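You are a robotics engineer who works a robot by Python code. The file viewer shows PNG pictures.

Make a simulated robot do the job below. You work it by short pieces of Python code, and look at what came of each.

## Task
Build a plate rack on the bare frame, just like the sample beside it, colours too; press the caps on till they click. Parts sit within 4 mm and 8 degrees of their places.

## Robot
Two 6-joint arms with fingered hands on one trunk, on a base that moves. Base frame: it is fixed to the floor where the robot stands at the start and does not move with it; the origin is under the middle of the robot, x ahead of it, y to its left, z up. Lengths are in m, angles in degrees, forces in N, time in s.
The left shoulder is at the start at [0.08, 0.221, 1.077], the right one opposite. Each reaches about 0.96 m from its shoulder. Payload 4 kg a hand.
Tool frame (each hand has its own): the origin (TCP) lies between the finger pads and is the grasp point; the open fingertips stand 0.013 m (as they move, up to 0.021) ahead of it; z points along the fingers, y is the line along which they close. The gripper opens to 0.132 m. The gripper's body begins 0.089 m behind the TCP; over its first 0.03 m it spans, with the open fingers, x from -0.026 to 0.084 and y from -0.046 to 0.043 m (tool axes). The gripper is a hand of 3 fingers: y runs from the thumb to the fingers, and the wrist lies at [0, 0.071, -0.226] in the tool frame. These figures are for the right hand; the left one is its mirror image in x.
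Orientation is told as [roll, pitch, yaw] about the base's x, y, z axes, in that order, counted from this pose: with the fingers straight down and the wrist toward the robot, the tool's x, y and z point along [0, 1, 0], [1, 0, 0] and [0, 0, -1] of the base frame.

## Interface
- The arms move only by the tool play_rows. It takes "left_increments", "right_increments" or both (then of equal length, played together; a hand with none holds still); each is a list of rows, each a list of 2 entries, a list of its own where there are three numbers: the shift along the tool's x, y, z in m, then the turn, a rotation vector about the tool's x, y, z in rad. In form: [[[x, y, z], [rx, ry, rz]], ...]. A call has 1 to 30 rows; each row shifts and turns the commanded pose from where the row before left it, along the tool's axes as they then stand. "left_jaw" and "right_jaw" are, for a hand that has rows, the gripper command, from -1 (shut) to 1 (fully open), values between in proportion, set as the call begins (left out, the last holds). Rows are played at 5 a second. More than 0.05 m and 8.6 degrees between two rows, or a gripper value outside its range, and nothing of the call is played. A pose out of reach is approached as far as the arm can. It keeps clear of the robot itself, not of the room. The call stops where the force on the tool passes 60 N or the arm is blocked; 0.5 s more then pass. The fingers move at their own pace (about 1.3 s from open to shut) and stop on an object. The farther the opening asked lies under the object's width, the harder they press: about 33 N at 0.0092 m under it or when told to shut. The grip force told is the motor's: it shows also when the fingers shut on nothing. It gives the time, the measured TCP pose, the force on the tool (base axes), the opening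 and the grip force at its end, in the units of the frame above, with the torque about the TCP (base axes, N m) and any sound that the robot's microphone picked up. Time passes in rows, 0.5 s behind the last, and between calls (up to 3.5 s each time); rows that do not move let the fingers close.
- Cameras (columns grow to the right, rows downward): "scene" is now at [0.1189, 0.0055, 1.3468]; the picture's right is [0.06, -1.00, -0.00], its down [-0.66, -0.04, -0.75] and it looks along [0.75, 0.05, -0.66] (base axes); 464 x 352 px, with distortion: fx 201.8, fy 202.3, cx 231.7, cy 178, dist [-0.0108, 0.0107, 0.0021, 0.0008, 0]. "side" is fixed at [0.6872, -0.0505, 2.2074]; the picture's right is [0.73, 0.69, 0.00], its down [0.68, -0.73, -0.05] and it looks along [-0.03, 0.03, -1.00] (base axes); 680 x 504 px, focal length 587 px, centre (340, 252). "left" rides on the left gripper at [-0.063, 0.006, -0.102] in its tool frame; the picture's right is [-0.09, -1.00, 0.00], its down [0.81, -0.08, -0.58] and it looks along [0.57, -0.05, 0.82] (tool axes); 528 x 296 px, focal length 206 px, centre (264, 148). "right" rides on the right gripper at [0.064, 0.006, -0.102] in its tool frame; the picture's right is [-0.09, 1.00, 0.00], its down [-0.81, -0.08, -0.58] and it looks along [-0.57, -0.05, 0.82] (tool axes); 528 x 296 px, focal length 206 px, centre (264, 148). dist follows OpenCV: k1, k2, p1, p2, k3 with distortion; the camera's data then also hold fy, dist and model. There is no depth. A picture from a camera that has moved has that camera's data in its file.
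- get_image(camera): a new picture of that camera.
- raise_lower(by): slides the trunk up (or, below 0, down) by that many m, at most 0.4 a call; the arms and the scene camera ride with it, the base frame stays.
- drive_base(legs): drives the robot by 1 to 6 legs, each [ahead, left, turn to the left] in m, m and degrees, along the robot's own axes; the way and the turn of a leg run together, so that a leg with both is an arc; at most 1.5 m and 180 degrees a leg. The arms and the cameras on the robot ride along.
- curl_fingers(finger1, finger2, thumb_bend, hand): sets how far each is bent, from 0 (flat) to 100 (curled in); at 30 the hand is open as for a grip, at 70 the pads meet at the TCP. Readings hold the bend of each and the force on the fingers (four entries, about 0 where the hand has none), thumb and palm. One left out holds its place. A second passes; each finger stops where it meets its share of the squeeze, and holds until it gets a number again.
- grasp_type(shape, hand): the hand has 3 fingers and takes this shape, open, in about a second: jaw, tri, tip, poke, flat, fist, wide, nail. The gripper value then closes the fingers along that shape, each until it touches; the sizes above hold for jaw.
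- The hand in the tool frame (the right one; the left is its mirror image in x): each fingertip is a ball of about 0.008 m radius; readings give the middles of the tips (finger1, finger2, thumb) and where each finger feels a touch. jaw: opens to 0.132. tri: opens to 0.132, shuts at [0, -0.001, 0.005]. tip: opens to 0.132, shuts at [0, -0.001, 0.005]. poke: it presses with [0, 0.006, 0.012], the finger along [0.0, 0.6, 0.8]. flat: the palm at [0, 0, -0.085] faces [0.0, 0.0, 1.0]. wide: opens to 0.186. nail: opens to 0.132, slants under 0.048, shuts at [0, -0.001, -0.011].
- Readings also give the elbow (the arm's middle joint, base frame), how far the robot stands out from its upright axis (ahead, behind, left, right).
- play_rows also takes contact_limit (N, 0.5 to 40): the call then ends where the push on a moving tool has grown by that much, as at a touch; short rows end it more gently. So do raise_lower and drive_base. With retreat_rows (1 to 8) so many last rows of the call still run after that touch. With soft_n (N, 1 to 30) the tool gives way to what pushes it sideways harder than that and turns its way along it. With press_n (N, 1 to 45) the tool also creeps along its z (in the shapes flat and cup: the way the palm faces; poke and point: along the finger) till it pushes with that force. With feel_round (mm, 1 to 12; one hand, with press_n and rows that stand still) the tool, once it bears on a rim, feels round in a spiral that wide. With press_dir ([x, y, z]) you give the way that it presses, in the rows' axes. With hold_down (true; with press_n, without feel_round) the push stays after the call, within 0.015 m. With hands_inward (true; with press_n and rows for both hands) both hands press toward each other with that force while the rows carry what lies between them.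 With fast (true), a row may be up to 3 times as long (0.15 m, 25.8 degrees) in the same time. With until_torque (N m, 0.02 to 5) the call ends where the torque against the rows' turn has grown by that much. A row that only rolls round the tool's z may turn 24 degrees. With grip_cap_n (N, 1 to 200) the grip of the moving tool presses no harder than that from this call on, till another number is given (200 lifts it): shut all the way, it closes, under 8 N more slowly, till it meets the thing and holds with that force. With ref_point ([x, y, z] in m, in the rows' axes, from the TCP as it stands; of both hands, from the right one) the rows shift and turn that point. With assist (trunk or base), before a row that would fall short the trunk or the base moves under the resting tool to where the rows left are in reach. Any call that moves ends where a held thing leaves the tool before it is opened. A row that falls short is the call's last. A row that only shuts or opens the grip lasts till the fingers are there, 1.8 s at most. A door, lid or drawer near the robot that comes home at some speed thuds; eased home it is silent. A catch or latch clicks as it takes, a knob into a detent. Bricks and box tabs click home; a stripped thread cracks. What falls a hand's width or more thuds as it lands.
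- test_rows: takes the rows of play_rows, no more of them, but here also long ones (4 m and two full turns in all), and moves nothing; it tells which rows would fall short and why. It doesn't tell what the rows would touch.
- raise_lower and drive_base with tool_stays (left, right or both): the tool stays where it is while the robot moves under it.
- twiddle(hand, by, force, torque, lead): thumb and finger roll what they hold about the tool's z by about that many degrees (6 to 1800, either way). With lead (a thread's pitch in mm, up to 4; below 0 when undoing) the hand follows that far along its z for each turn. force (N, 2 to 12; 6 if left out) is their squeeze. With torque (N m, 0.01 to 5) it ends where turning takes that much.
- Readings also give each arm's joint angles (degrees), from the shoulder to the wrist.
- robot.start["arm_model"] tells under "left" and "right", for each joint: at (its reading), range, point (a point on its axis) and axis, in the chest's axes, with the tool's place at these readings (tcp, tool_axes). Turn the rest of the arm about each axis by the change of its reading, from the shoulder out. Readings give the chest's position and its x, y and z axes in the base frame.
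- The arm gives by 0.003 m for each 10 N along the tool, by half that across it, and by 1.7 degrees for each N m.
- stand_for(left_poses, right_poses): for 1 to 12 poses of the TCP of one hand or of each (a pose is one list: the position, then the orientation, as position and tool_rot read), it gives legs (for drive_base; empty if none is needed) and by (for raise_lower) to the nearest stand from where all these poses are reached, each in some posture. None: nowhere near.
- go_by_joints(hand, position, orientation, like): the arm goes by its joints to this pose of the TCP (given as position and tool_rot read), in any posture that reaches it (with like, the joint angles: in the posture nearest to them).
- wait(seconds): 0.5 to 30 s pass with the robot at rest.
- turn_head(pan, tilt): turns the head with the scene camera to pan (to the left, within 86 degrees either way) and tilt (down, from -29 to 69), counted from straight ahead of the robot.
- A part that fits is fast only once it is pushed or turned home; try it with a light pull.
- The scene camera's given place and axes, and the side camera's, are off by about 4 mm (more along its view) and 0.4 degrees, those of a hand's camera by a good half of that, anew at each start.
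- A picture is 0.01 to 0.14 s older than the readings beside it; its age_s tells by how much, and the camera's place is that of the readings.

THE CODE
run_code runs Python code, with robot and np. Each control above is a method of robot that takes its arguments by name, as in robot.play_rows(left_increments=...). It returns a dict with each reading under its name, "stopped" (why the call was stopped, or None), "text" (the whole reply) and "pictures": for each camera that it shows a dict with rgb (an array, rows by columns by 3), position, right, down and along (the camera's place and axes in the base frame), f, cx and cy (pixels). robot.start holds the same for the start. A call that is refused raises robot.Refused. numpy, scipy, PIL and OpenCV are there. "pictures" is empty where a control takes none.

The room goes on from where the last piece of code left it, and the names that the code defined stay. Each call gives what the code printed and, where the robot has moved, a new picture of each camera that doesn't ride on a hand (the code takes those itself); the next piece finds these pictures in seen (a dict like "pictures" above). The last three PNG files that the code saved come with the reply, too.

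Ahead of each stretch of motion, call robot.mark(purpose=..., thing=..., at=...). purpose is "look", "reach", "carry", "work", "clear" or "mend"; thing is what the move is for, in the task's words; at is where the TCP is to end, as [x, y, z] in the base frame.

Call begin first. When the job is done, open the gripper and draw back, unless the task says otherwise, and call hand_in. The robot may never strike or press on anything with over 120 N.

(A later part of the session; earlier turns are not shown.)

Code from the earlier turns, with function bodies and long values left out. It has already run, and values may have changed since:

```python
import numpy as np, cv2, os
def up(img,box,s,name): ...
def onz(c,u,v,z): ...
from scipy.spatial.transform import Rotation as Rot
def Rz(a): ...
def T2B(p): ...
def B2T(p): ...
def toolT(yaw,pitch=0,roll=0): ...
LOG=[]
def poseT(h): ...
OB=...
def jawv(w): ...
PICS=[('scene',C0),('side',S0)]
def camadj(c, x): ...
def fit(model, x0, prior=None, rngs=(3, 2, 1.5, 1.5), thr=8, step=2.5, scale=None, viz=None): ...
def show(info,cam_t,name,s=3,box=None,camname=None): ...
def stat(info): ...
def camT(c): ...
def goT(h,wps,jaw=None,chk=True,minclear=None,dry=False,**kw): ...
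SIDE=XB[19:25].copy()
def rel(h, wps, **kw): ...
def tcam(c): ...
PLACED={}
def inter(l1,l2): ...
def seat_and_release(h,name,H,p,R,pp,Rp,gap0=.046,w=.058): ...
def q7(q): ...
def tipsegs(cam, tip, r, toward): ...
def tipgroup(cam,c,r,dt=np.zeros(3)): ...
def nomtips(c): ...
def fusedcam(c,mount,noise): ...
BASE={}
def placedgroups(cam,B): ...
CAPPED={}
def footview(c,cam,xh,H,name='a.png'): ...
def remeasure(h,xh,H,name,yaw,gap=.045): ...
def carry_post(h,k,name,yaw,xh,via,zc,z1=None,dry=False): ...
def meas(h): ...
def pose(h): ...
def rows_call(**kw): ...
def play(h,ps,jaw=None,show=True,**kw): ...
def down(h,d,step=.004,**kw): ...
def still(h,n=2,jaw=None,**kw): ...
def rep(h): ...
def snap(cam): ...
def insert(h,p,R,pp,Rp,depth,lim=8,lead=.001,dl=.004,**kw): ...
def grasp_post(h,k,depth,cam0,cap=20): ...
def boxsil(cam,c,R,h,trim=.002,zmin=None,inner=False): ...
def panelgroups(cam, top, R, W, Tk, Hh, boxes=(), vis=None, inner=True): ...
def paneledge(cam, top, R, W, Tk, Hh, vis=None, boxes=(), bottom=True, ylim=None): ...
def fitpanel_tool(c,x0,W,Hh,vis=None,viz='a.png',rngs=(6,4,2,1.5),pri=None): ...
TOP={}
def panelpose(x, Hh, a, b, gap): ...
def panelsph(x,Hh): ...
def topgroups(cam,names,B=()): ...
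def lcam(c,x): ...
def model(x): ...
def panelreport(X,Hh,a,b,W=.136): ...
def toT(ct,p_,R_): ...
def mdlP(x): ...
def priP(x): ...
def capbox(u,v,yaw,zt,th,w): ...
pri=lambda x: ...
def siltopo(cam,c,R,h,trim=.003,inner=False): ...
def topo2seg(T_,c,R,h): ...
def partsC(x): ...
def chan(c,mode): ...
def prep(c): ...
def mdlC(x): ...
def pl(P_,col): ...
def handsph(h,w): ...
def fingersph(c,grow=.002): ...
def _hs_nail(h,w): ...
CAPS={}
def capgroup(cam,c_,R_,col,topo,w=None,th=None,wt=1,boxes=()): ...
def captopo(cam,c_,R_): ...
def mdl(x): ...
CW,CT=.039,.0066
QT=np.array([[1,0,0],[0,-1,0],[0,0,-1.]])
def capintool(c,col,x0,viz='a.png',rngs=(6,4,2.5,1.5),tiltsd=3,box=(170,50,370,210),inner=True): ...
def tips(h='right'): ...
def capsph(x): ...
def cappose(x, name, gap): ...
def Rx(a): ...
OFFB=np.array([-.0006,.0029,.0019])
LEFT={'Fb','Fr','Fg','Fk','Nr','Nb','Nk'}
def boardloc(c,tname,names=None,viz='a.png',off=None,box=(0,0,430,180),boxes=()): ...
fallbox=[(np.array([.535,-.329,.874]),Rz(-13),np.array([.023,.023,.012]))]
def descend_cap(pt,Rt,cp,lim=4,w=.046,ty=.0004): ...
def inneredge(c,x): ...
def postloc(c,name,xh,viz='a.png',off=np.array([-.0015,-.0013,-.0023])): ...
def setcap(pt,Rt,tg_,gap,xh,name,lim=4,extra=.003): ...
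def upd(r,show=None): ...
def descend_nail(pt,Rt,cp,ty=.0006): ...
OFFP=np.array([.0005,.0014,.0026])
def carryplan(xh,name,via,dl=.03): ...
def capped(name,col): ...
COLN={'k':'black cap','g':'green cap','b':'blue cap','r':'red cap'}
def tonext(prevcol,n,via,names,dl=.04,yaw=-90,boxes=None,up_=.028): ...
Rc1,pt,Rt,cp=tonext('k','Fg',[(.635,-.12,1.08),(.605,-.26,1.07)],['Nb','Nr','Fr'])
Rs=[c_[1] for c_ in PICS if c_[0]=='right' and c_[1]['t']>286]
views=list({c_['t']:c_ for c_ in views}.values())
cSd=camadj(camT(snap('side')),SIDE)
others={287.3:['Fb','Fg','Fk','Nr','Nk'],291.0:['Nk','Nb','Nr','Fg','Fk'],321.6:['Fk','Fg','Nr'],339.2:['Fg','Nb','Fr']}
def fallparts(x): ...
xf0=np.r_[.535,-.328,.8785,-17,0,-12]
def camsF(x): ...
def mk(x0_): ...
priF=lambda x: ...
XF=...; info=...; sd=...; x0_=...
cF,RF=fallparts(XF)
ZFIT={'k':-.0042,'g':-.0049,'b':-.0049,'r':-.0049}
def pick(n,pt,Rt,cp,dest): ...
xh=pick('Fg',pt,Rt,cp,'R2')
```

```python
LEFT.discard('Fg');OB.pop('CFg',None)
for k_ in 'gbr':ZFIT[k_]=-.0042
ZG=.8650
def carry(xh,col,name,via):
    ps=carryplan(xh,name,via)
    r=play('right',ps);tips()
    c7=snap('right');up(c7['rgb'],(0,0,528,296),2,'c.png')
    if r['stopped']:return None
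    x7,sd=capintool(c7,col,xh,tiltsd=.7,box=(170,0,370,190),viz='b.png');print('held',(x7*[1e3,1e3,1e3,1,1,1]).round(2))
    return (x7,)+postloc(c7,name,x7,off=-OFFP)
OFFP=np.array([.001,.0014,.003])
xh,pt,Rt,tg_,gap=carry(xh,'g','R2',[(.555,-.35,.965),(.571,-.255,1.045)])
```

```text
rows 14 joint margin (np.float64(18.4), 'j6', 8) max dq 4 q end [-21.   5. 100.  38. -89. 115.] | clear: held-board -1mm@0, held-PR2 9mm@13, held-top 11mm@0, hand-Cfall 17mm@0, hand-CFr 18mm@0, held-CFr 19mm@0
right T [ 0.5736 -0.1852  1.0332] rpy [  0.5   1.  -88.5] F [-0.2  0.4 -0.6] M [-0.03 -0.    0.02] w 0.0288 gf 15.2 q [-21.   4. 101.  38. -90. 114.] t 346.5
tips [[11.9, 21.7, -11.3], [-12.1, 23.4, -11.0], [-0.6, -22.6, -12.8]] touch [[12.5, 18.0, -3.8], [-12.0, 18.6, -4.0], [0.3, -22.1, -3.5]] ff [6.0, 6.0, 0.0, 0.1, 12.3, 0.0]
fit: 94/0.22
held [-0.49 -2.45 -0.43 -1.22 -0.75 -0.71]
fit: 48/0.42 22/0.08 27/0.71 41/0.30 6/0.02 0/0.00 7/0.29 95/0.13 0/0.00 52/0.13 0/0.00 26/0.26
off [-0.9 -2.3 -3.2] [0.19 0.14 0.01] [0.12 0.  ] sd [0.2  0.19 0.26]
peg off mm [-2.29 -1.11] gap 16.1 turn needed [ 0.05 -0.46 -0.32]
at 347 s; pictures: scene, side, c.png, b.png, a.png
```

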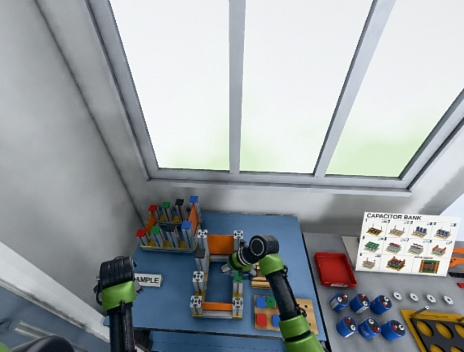

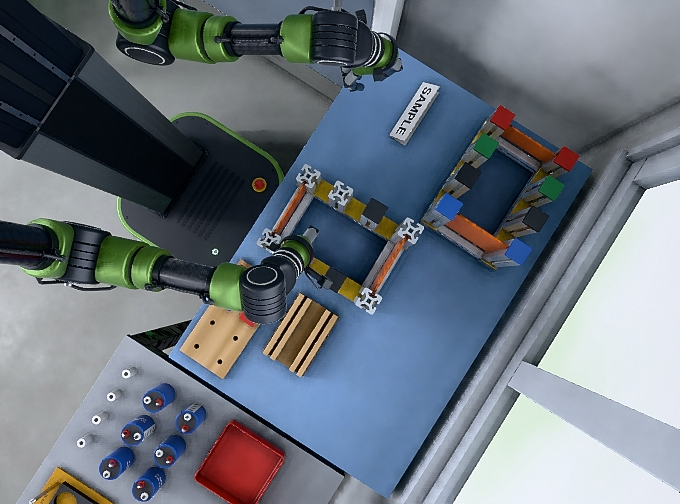

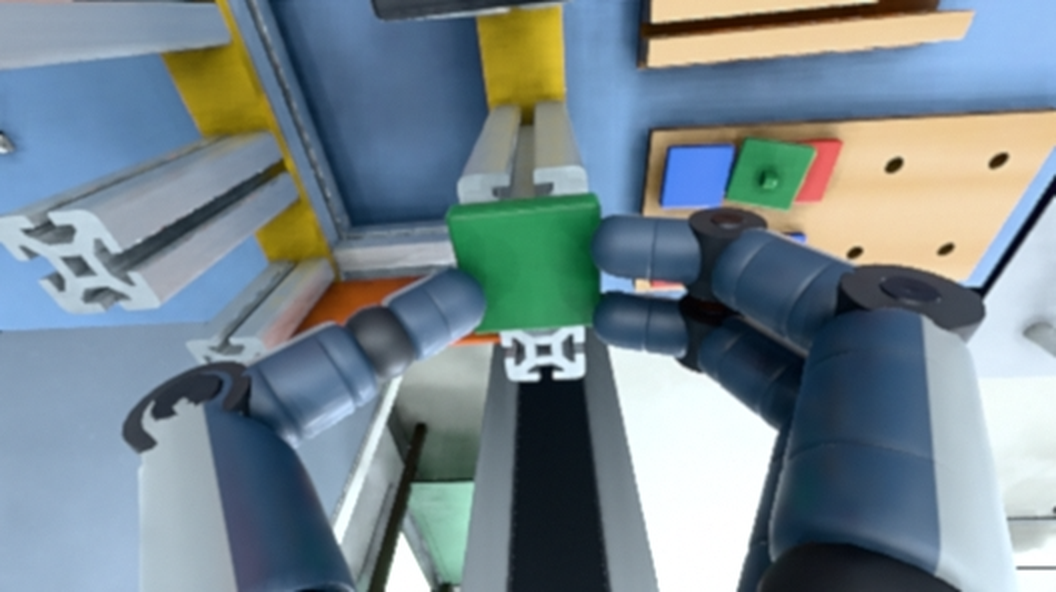

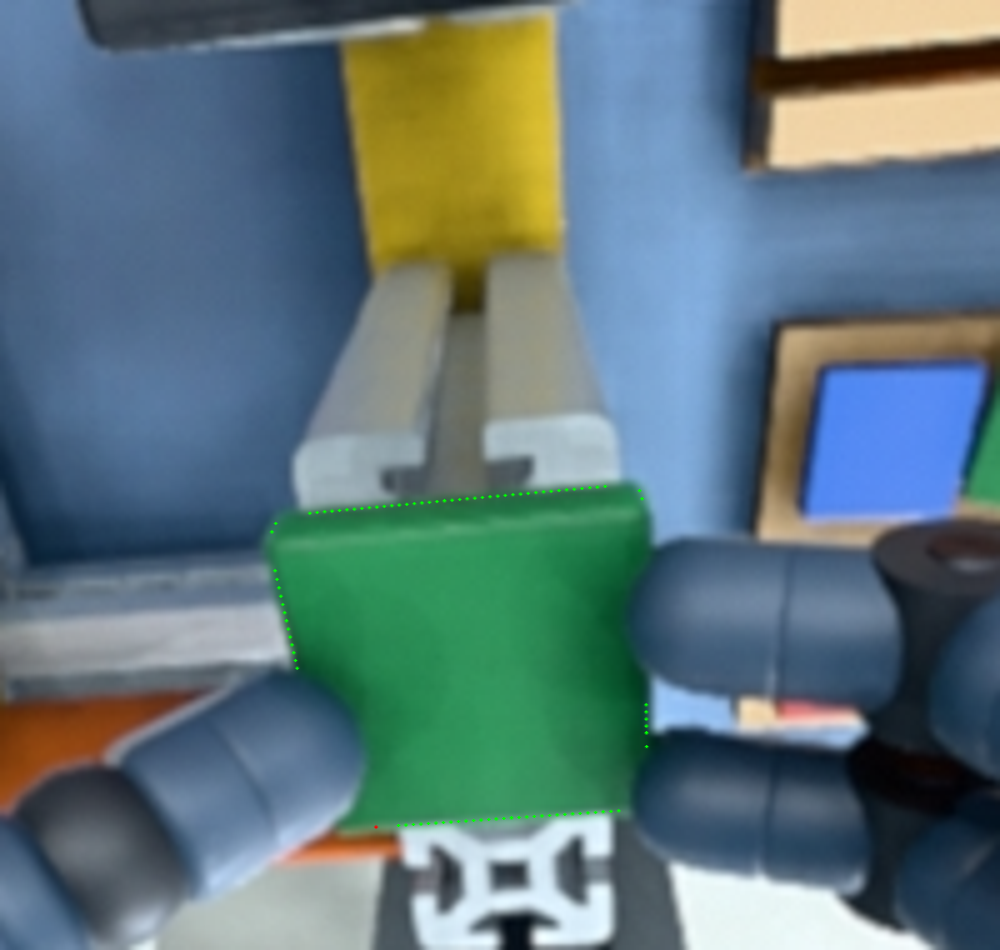

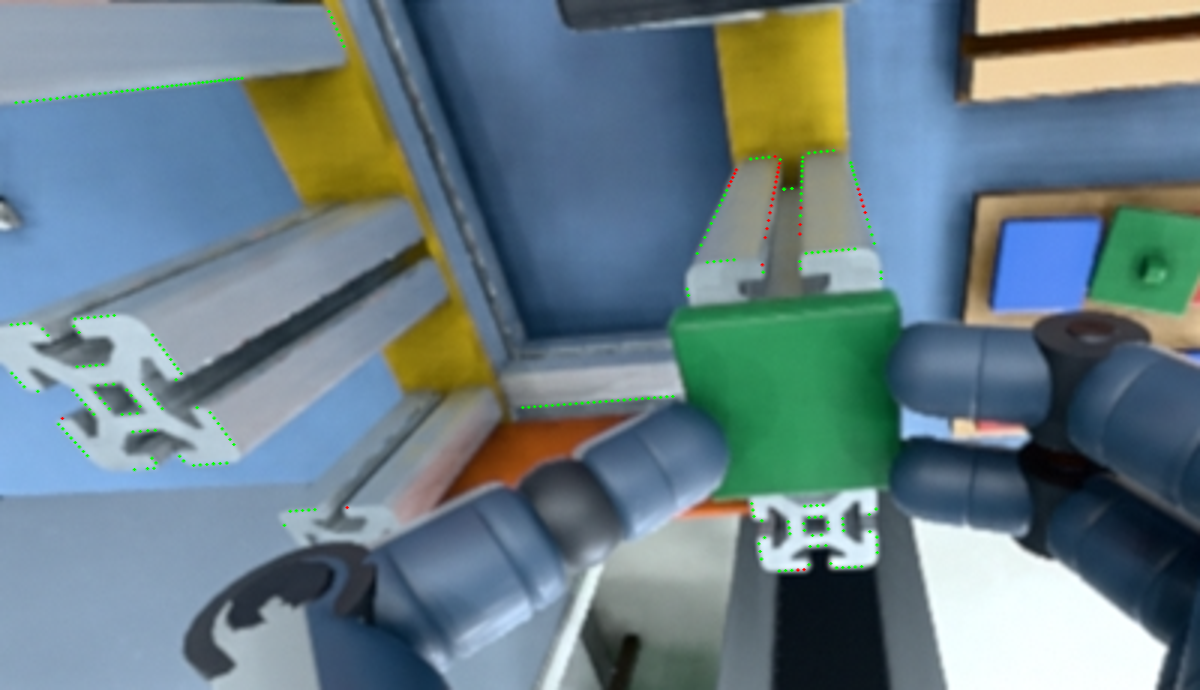

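```python
def caphook(c,col,x0,viz='b.png',z=-.0024,mode=None):
    ct=tcam(c)
    for m_ in 'gBRGc':chan(ct,m_)
    def PR(x): return np.r_[x[:2],z],Rot.from_rotvec(np.radians(x[2:5])).as_matrix()@QT
    xi=np.r_[x0[:2],x0[3:6],CW];tp=captopo(ct,*PR(xi))
    def model(x):
        g_=capgroup(ct,*PR(x),col,tp,w=x[5],th=CT+(x[5]-CW))
        return [g_]
    xx,sd,info=fit(model,xi,lambda x:np.r_[(x[2]+.7)/.6,(x[3]-.1)/.4,(x[5]-CW)/.0005],rngs=(5,3,2,1.5),step=1.5);stat(info)
    if viz:show(info,ct,viz,5,(170,0,370,190))
    out=np.r_[xx[:2],z,xx[2:5]];print('hooked',(out*[1e3,1e3,1e3,1,1,1]).round(2),'w',round(xx[5]*1e3,2));return out
Rs=[c_[1] for c_ in PICS if c_[0]=='right']
caphook(Rs[-2],'g',xh,viz=None);xh=caphook(Rs[-1],'g',xh)
pt,Rt,tg_,gap=postloc(Rs[-1],'R2',xh,off=-OFFP,viz=None)
def push(xh,pt,Rt,tg_,gap,name,col):
    robot.mark(purpose='work',thing=COLN[col],at=T2B(np.r_[tg_,pt[2]-gap]).tolist())
    r=setcap(pt,Rt,tg_,gap,xh,name,lim=7,extra=.007)
    c8=snap('right');up(c8['rgb'],(170,0,370,190),5,'c.png')
    x8=caphook(c8,col,xh,viz=None);postloc(c8,name,x8,viz=None,off=-OFFP);return r
r=push(xh,pt,Rt,tg_,gap,'R2','g')
```

```text
fit: 99/0.13
hooked [ 0.5  -2.42 -2.4  -1.02 -0.15 -0.15] w 38.89
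fit: 95/0.24
hooked [ 0.71 -2.25 -2.4  -0.73 -0.06 -0.39] w 38.54
fit: 47/0.41 21/0.08 27/0.70 41/0.29 6/0.02 0/0.00 7/0.29 95/0.14 0/0.00 52/0.13 0/0.00 25/0.27
off [-0.9 -2.3 -3.2] [0.19 0.14 0.01] [0.12 0.01] sd [0.2  0.19 0.26]
peg off mm [-0.89 -1.17] gap 18.1 turn needed [-0.47  0.21  0.01]
  HEARD: snap
STOPPED: stopped in row 10 (right hand): the force on the tool changed by as much as was asked; the commanded pose now lies on the row's line, as far along as the tool got
right T [ 0.5739 -0.1831  1.016 ] rpy [  0.3   1.  -88.5] F [-0.7 -0.3 -0.2] M [-0.06  0.03 -0.03] w 0.0289 gf 15.1 q [-21.   4.  98.  38. -87. 113.] t 349.1
tips [[11.9, 21.7, -11.3], [-12.1, 23.4, -11.0], [-0.6, -22.6, -12.8]] touch [[12.5, 18.2, -3.5], [-12.0, 18.1, -3.9], [0.0, -21.2, -3.2]] ff [6.4, 7.2, 0.0, 0.0, 12.7, 0.0]
went down 17.2 of gap 18.1
fit: 93/0.18
hooked [ 0.54 -2.15 -2.4  -0.65 -0.1  -0.19] w 38.83
fit: 67/0.30 0/0.00 34/0.41 47/0.63 6/0.09 0/0.00 0/0.00 89/0.15 0/0.00 60/0.11 0/0.00 14/0.41
off [-0.8 -3.  -2.7] [ 0.23  0.   -0.11] [0.08 0.19] sd [0.25 0.19 0.25]
peg off mm [0.41 0.47] gap 0.4 turn needed [-0.56  0.19  0.31]
at 349 s; pictures: scene, side, b.png, c.png
```

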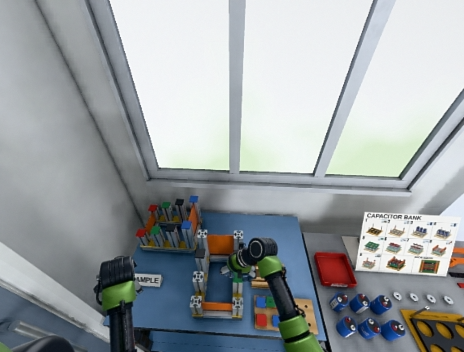

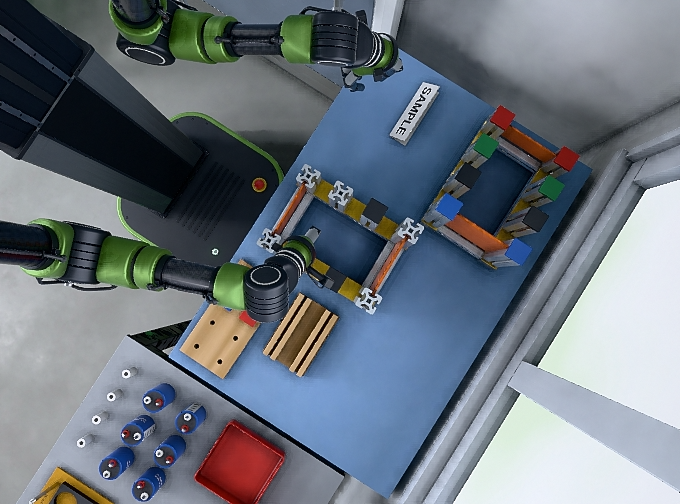

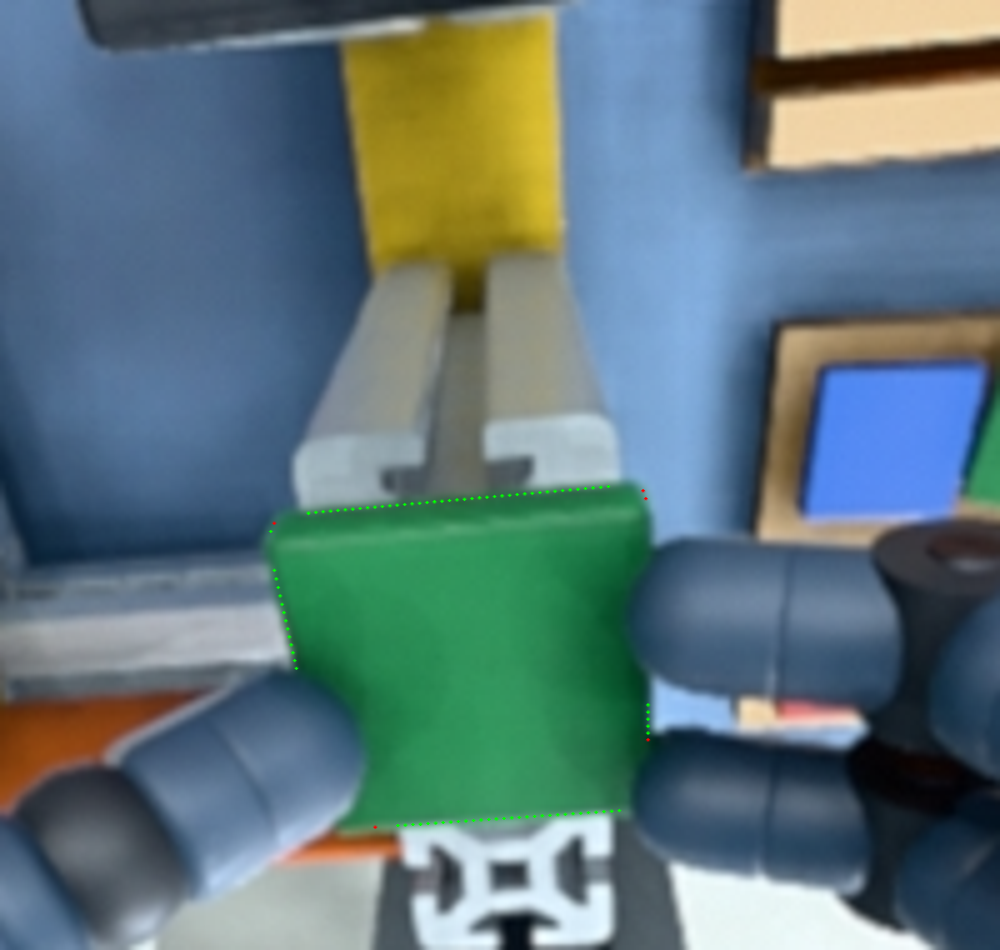

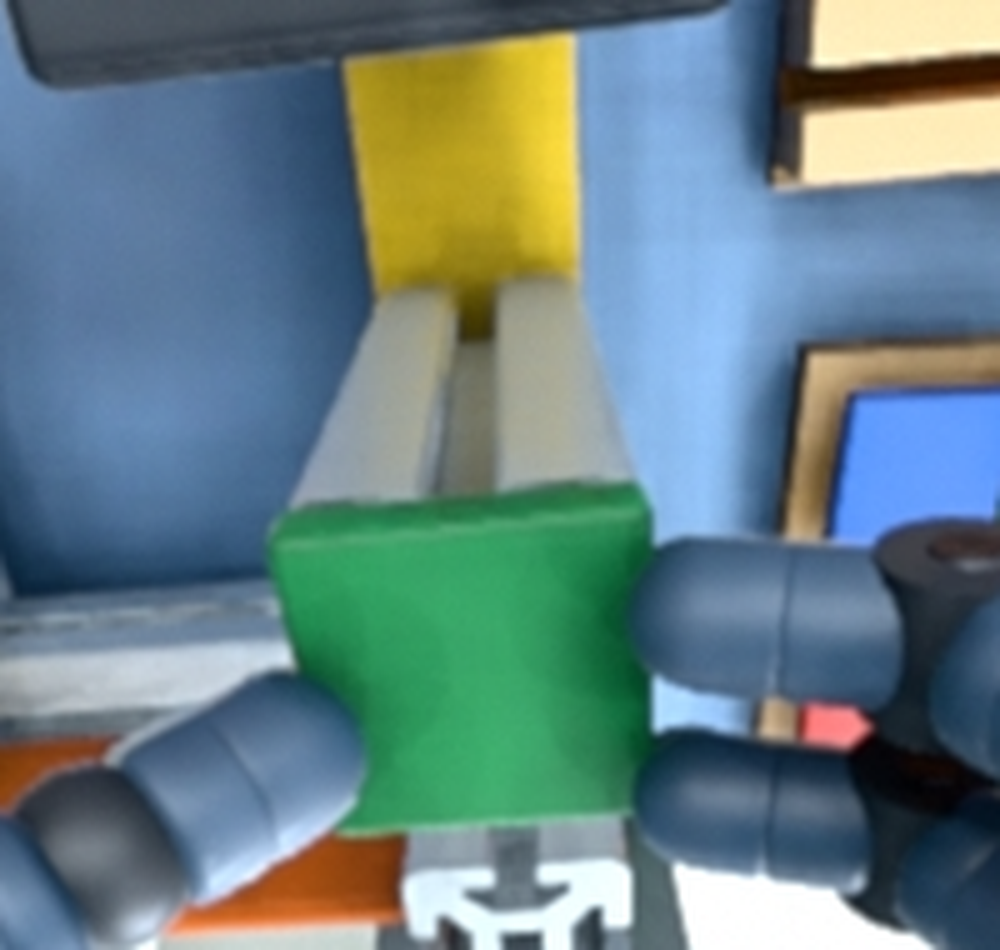

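```python
capped('R2','g')
OB['Cfall']=(.5393,-.3306,.021,.021,.862,.889,-8.7)
cF,RF=fallparts(XF);fallbox=[(cF+RF@[0,0,-.004],RF,np.array([.0225,.0225,.006])),(cF+RF@[0,0,.006],RF,np.array([.006,.006,.008]))]
Rc1,pt,Rt,cp=tonext('g','Nb',[(.535,-.275,1.035)],['Nr','Fr','Fb'],up_=.022)
```

```text
rows 10 joint margin (np.float64(19.8), 'j6', 3) max dq 6 q end [  3. -14.  96.  40. -85.  83.] | clear: hand-PR2 13mm@0, hand-CNr 23mm@9, hand-CNb 24mm@9, hand-board 30mm@9, hand-CFr 38mm@9, hand-Cfall 40mm@9
right T [ 0.5737 -0.1827  1.0163] rpy [  0.3   1.1 -88.6] F [ 0.4  0.2 -1.4] M [-0.01 -0.02  0.03] w 0.0498 gf 0.0 q [-21.   4.  98.  38. -87. 113.] t 350.2
rows 10 joint margin (np.float64(19.8), 'j6', 3) max dq 6 q end [  3. -14.  96.  40. -85.  83.] | clear: hand-PR2 13mm@0, hand-CNr 23mm@9, hand-CNb 24mm@9, hand-board 30mm@9, hand-CFr 38mm@9, hand-Cfall 40mm@9
right T [ 0.4725 -0.3491  0.889 ] rpy [  0.1   0.2 -90.5] F [ 0.5 -0.2  0.6] M [0.   0.02 0.02] w 0.0497 gf 0.0 q [  3. -14.  96.  40. -86.  83.] t 352.6
fit: 96/0.18 67/0.14 36/0.11 60/0.06 112/0.10
off [ 0.4 -3.4 -0.6] [ 0.2   0.42 -0.05] cap [ 0.473  -0.3529 -0.7691] tool [ 0.4737 -0.3527  0.8884] [ -0.3206   0.2964 -90.5544]
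at 353 s; pictures: scene, side, c.png, a.png
```

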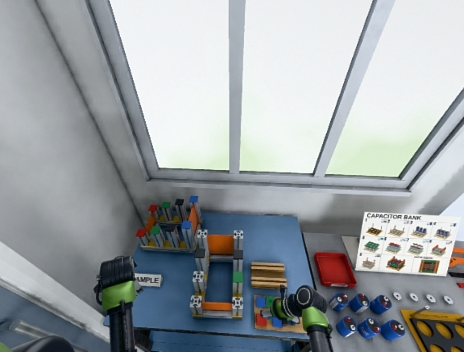

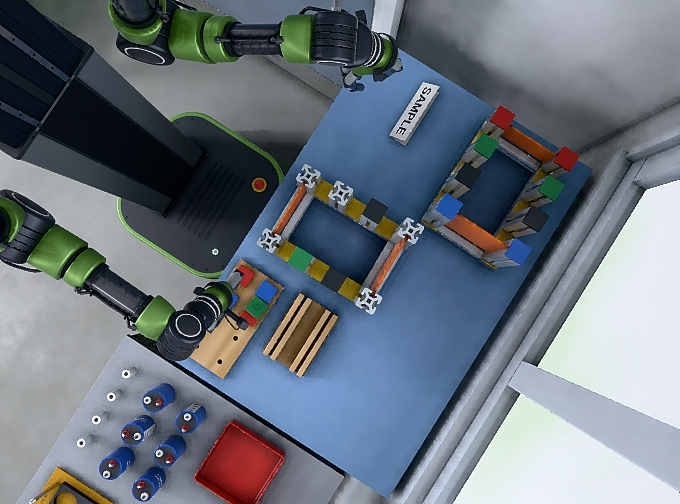

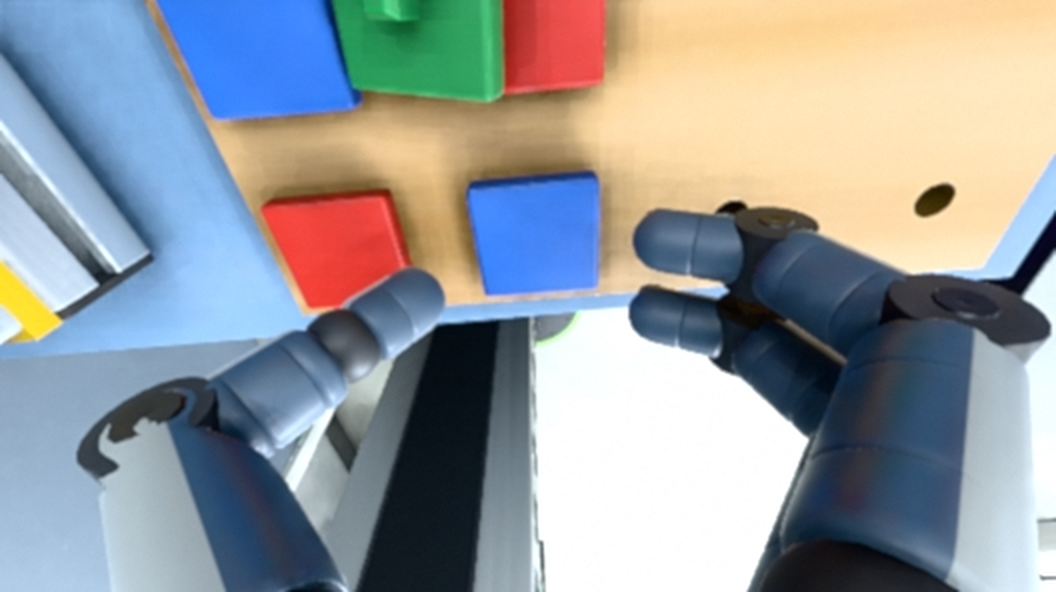

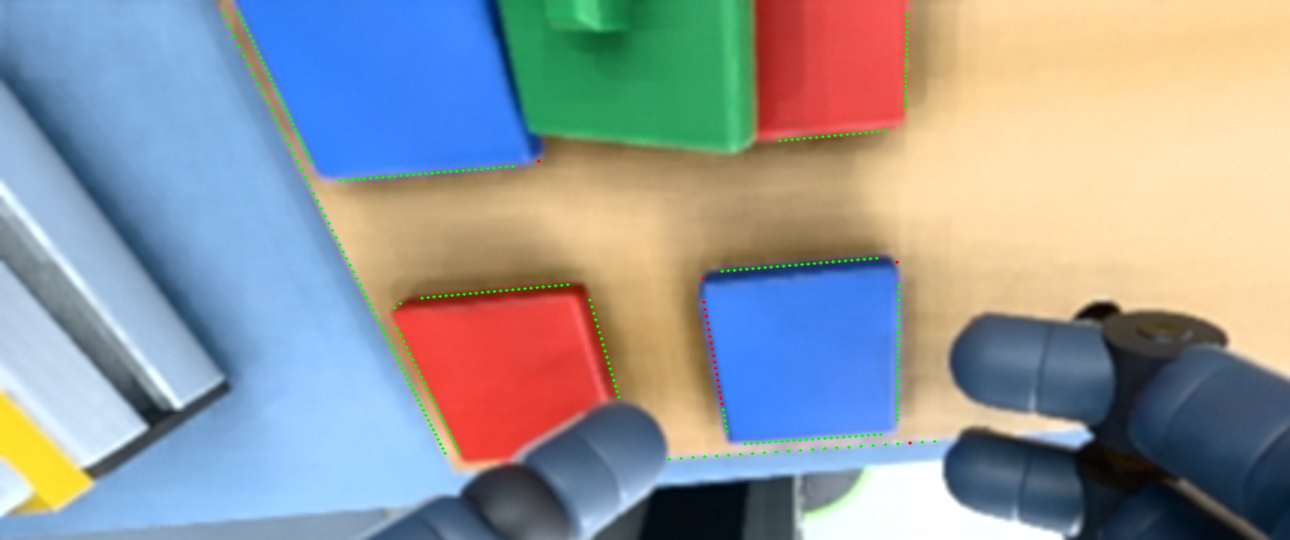

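```python
S=snap('side');up(S['rgb'],(200,230,300,330),9,'b.png')
xh=pick('Nb',pt,Rt,cp,'L4')
Rs=[c_[1] for c_ in PICS if c_[0]=='right'];xh=caphook(Rs[-1],'b',xh,viz='a.png')
```

```text
d [-0.0008 -0.0008 -0.0234] a [-0.1801 -0.1903 -0.2155]
right T [ 0.4719 -0.3508  0.8658] rpy [  0.1   0.1 -90.6] F [ 0.4  0.1 -0.1] M [ 0.01 -0.01  0.06] w 0.0497 gf 0.1 q [  3. -13.  91.  40. -83.  80.] t 354.0
tips [[11.3, 33.0, -9.9], [-11.7, 33.2, -9.7], [-0.5, -33.1, -11.0]] touch [] ff [0.0, 0.0, 0.0, 0.0, 0.1, 0.1]
fit: 146/0.19
before closing [ 0.39 -1.88 -5.25  0.26  0.7   0.56]
right T [ 0.473  -0.3506  0.866 ] rpy [  0.1   0.1 -90.6] F [-0.6  0.1  1. ] M [-0.02  0.01  0.  ] w 0.0348 gf 2.5 q [  3. -13.  91.  40. -83.  80.] t 354.8
tips [[11.9, 24.1, -10.5], [-11.6, 25.2, -11.6], [0.9, -26.9, -12.5]] touch [[11.6, 19.8, -7.2], [-11.2, 19.1, -7.4], [0.3, -20.5, -7.2]] ff [0.9, 0.9, 0.0, 0.0, 1.4, 0.0]
right T [ 0.472  -0.351   0.8753] rpy [  0.1   0.1 -90.6] F [-0.5 -0.  -0.3] M [-0.01  0.02 -0.01] w 0.0297 gf 11.9 q [  3. -14.  94.  40. -84.  81.] t 356.2
tips [[11.5, 22.6, -11.1], [-12.9, 22.3, -11.3], [-0.3, -23.2, -13.0]] touch [[11.9, 18.1, -3.3], [-11.0, 17.6, -3.1], [-1.3, -21.8, -1.9]] ff [3.7, 3.7, 0.0, 0.0, 7.4, 0.1]
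fit: 98/0.10
held [ 0.78 -2.77 -2.   -0.07  0.01  0.27]
fit: 99/0.10
hooked [ 1.05 -2.77 -2.4  -0.63 -0.05  0.09] w 38.87
at 356 s; pictures: scene, side, b.png, a.png
```

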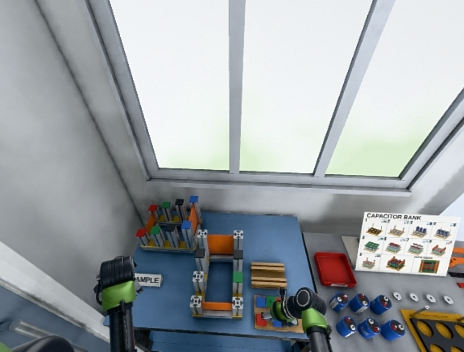

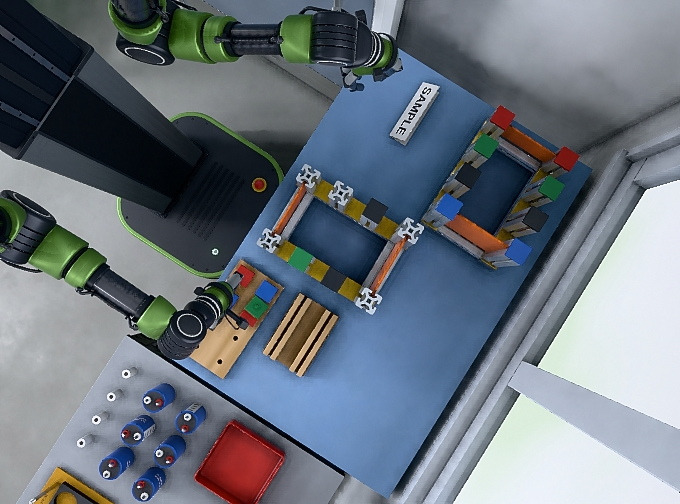

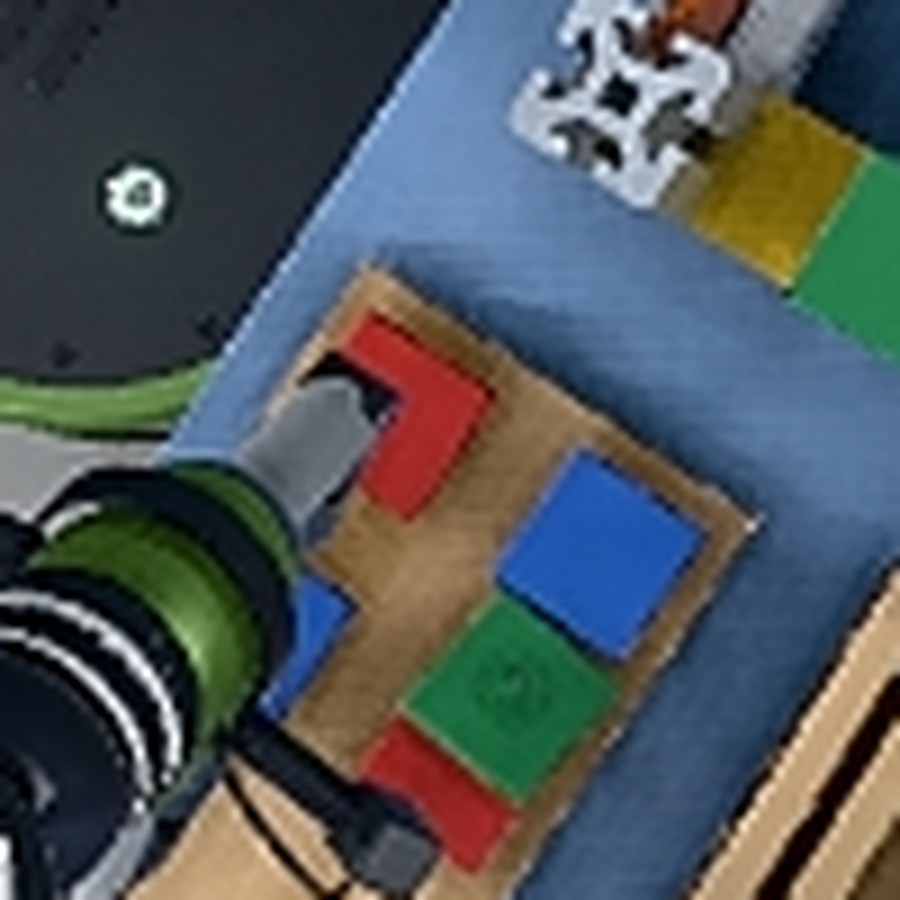

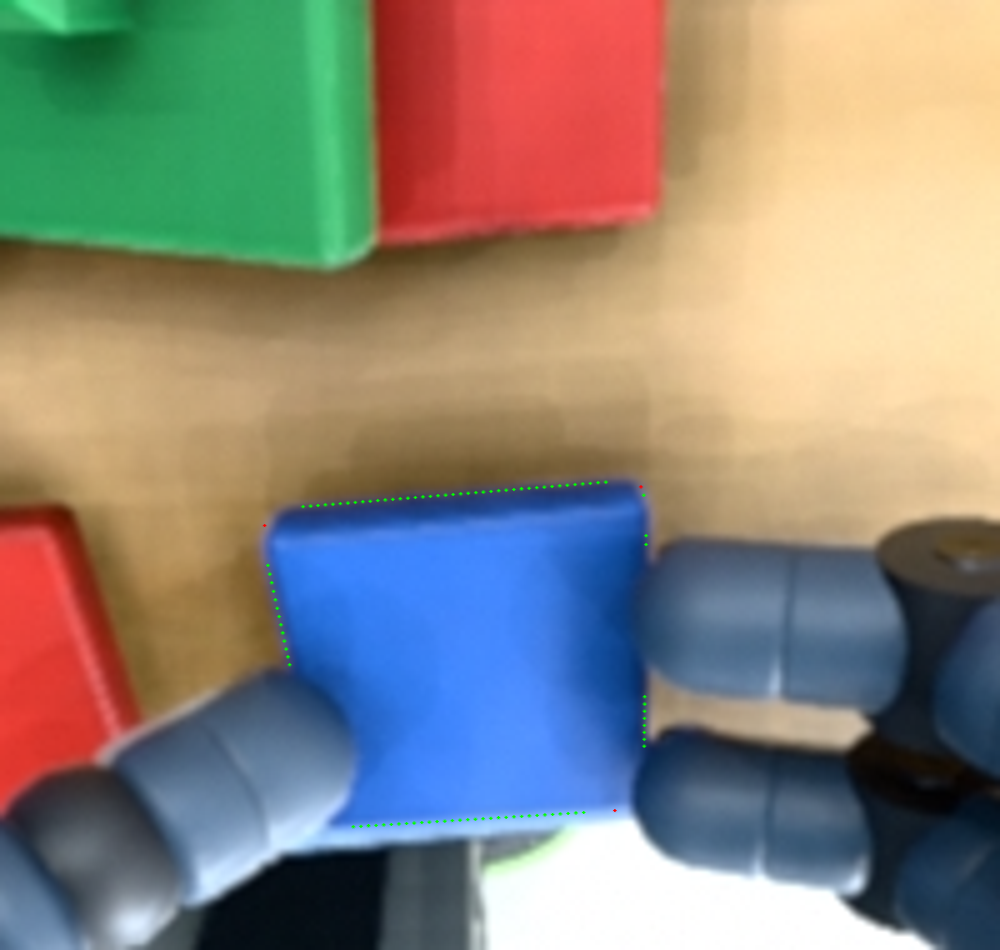

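```python
LEFT.discard('Nb');OB.pop('CNb',None)
def carry(xh,col,name,via):
    ps=carryplan(xh,name,via)
    r=play('right',ps);tips()
    c7=snap('right');up(c7['rgb'],(0,0,528,296),2,'c.png')
    if r['stopped']:return None
    x7=caphook(c7,col,xh)
    return (x7,)+postloc(c7,name,x7,off=-OFFP)
via=[(.53,-.325,.965),(.625,-.245,1.09),(.705,-.11,1.115)]
_=carryplan(xh,'L4',via)
xh,pt,Rt,tg_,gap=carry(xh,'b','L4',via)
```

```text
rows 22 joint margin (np.float64(14.2), 'j6', 10) max dq 7 q end [-30.  43.  53.  36. -77. 115.] | clear: held-board 0mm@0, held-PL4 9mm@21, held-top 12mm@0, held-Cfall 18mm@1, hand-CNr 20mm@0, hand-board 20mm@0
rows 22 joint margin (np.float64(14.2), 'j6', 10) max dq 7 q end [-30.  43.  53.  36. -77. 115.] | clear: held-board 0mm@0, held-PL4 9mm@21, held-top 12mm@0, held-Cfall 18mm@1, hand-CNr 20mm@0, hand-board 20mm@0
right T [ 0.7294 -0.0186  1.0928] rpy [  0.2   0.4 -88. ] F [-0.4  0.8 -1. ] M [-0.03  0.03 -0.02] w 0.0291 gf 14.3 q [-30.  41.  56.  36. -78. 116.] t 361.9
tips [[12.2, 23.0, -9.3], [-11.6, 23.1, -8.6], [-0.3, -23.2, -13.0]] touch [[12.3, 20.0, -2.4], [-11.0, 19.1, -2.7], [-1.0, -20.8, -2.8]] ff [6.5, 6.5, 0.0, 0.1, 12.9, 0.1]
fit: 99/0.20
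hooked [ 1.39 -2.06 -2.4  -0.38  0.04 -0.24] w 38.57
fit: 10/0.67 0/0.00 0/0.00 61/0.42 28/0.23 39/0.24 0/0.00 0/0.00 0/0.00 21/0.10 36/0.59 49/0.24 6/0.17 8/0.30 11/0.59 75/0.37
off [-1.1 -1.7 -1.6] [0.04 0.18 0.13] [ 0.06 -0.19] sd [0.17 0.24 0.19]
peg off mm [0.67 0.37] gap 19.2 turn needed [-0.03  0.05 -0.27]
at 362 s; pictures: scene, side, c.png, b.png, a.png
```

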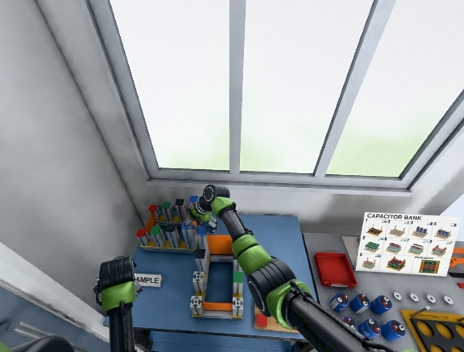

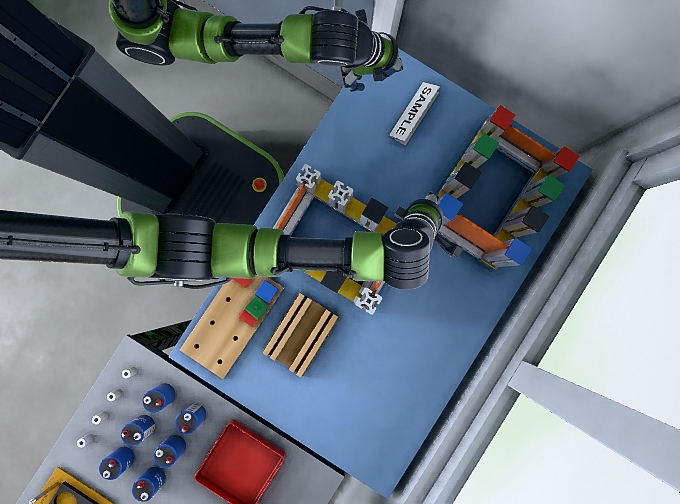

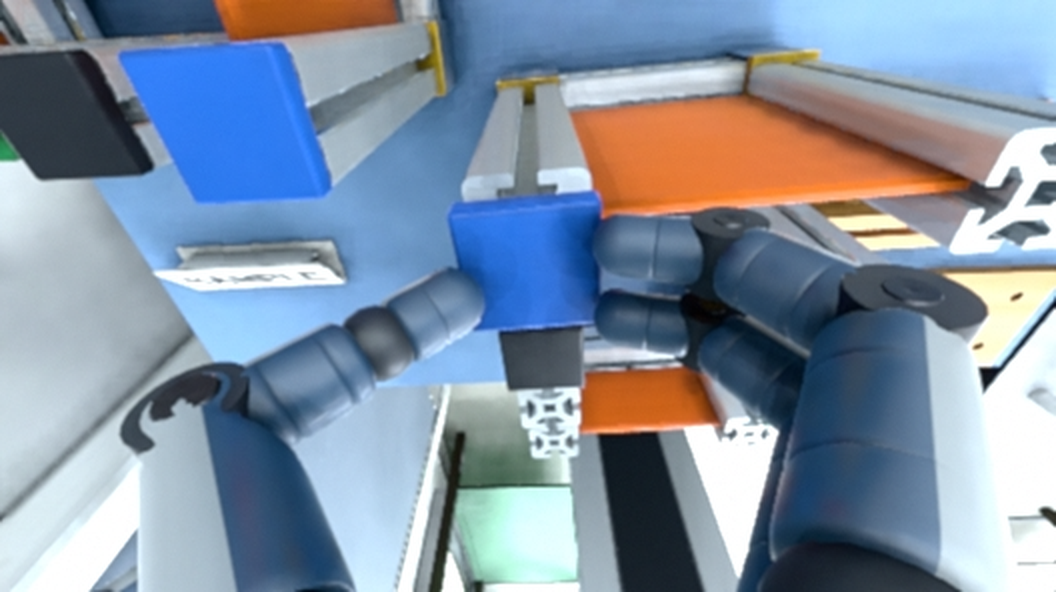

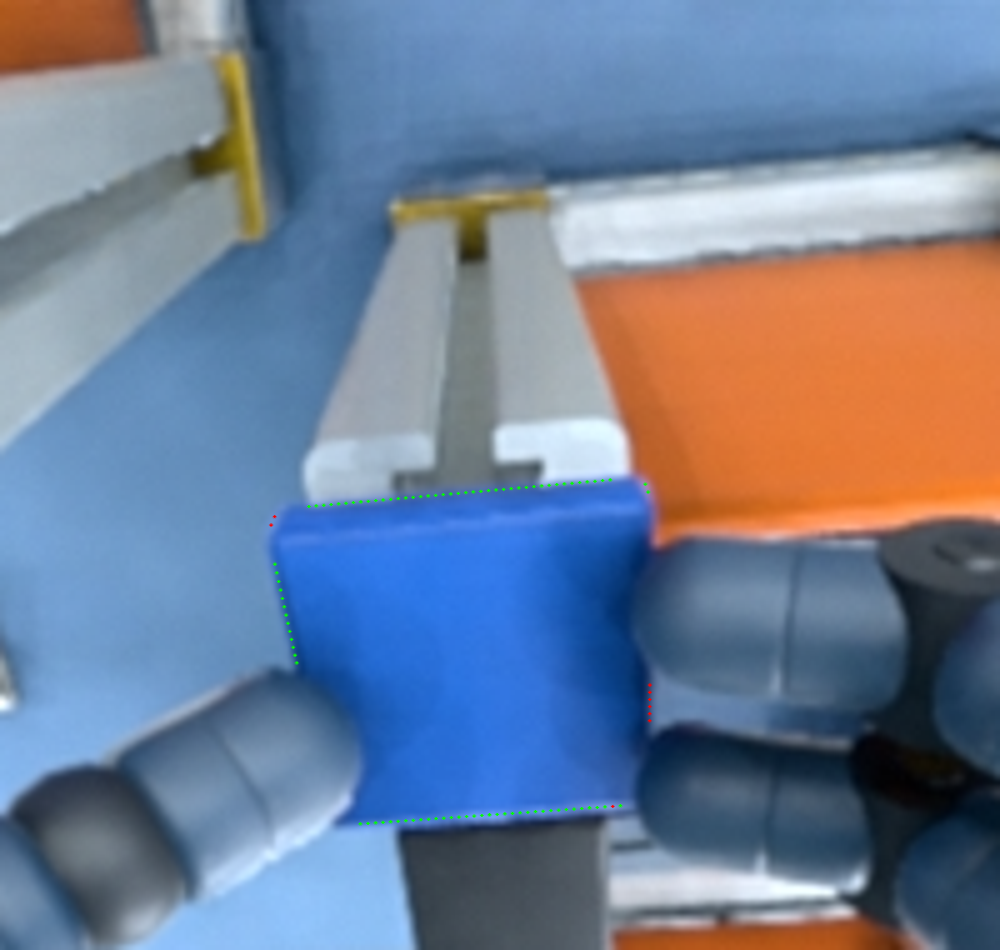

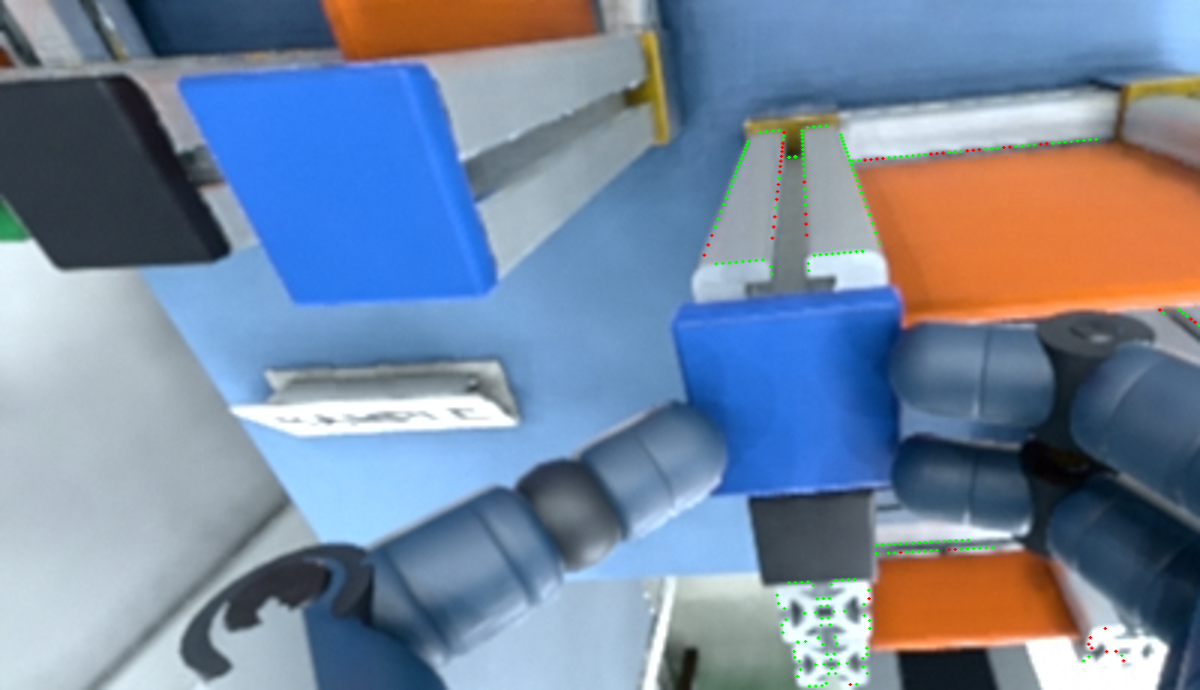

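```python
r=push(xh,pt,Rt,tg_+[.0002,0],gap,'L4','b')
cS_=camadj(camT(S),SIDE);print('thumb bulge',[np.round(onz(cS_,200+a/9-.5,230+b/9-.5,.888+.05),4) for a,b in((335,352),(398,398),(365,372))],'TCP',B2T(LOG[-7]['right_position']) )
```

```text
HEARD: snap
STOPPED: stopped in row 10 (right hand): the force on the tool changed by as much as was asked; the commanded pose now lies on the row's line, as far along as the tool got
right T [ 0.7289 -0.0199  1.0755] rpy [  0.3   0.3 -87.9] F [ 1.  -0.5  1.5] M [-0.03  0.01  0.  ] w 0.0298 gf 15.4 q [-30.  41.  53.  36. -76. 114.] t 364.4
tips [[12.2, 23.1, -11.7], [-11.3, 23.0, -10.9], [-0.3, -23.2, -13.0]] touch [[12.2, 17.7, -3.1], [-10.3, 18.1, -2.7], [0.1, -22.2, -2.6]] ff [6.9, 6.4, 0.0, 0.1, 13.6, 0.1]
went down 17.3 of gap 19.2
fit: 103/0.13
hooked [ 1.23 -2.25 -2.4  -0.45 -0.11  0.5 ] w 38.87
fit: 20/0.24 0/0.00 0/0.00 11/0.17 29/0.23 33/0.28 0/0.00 2/0.07 0/0.00 0/0.00 44/0.33 55/0.21 6/0.35 0/0.00 0/0.00 90/0.30
off [-2.  -0.7 -2.2] [-0.19  0.18  0.11] [-0.08 -0.1 ] sd [0.27 0.23 0.22]
peg off mm [0.28 0.44] gap 1.2 turn needed [ 0.33 -0.03  0.43]
thumb bulge [array([ 0.4643, -0.2763,  0.938 ]), array([ 0.4831, -0.2773,  0.938 ]), array([ 0.473 , -0.2764,  0.938 ])] TCP [ 0.572  -0.1855  1.0163]
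at 364 s; pictures: scene, side, c.png
```

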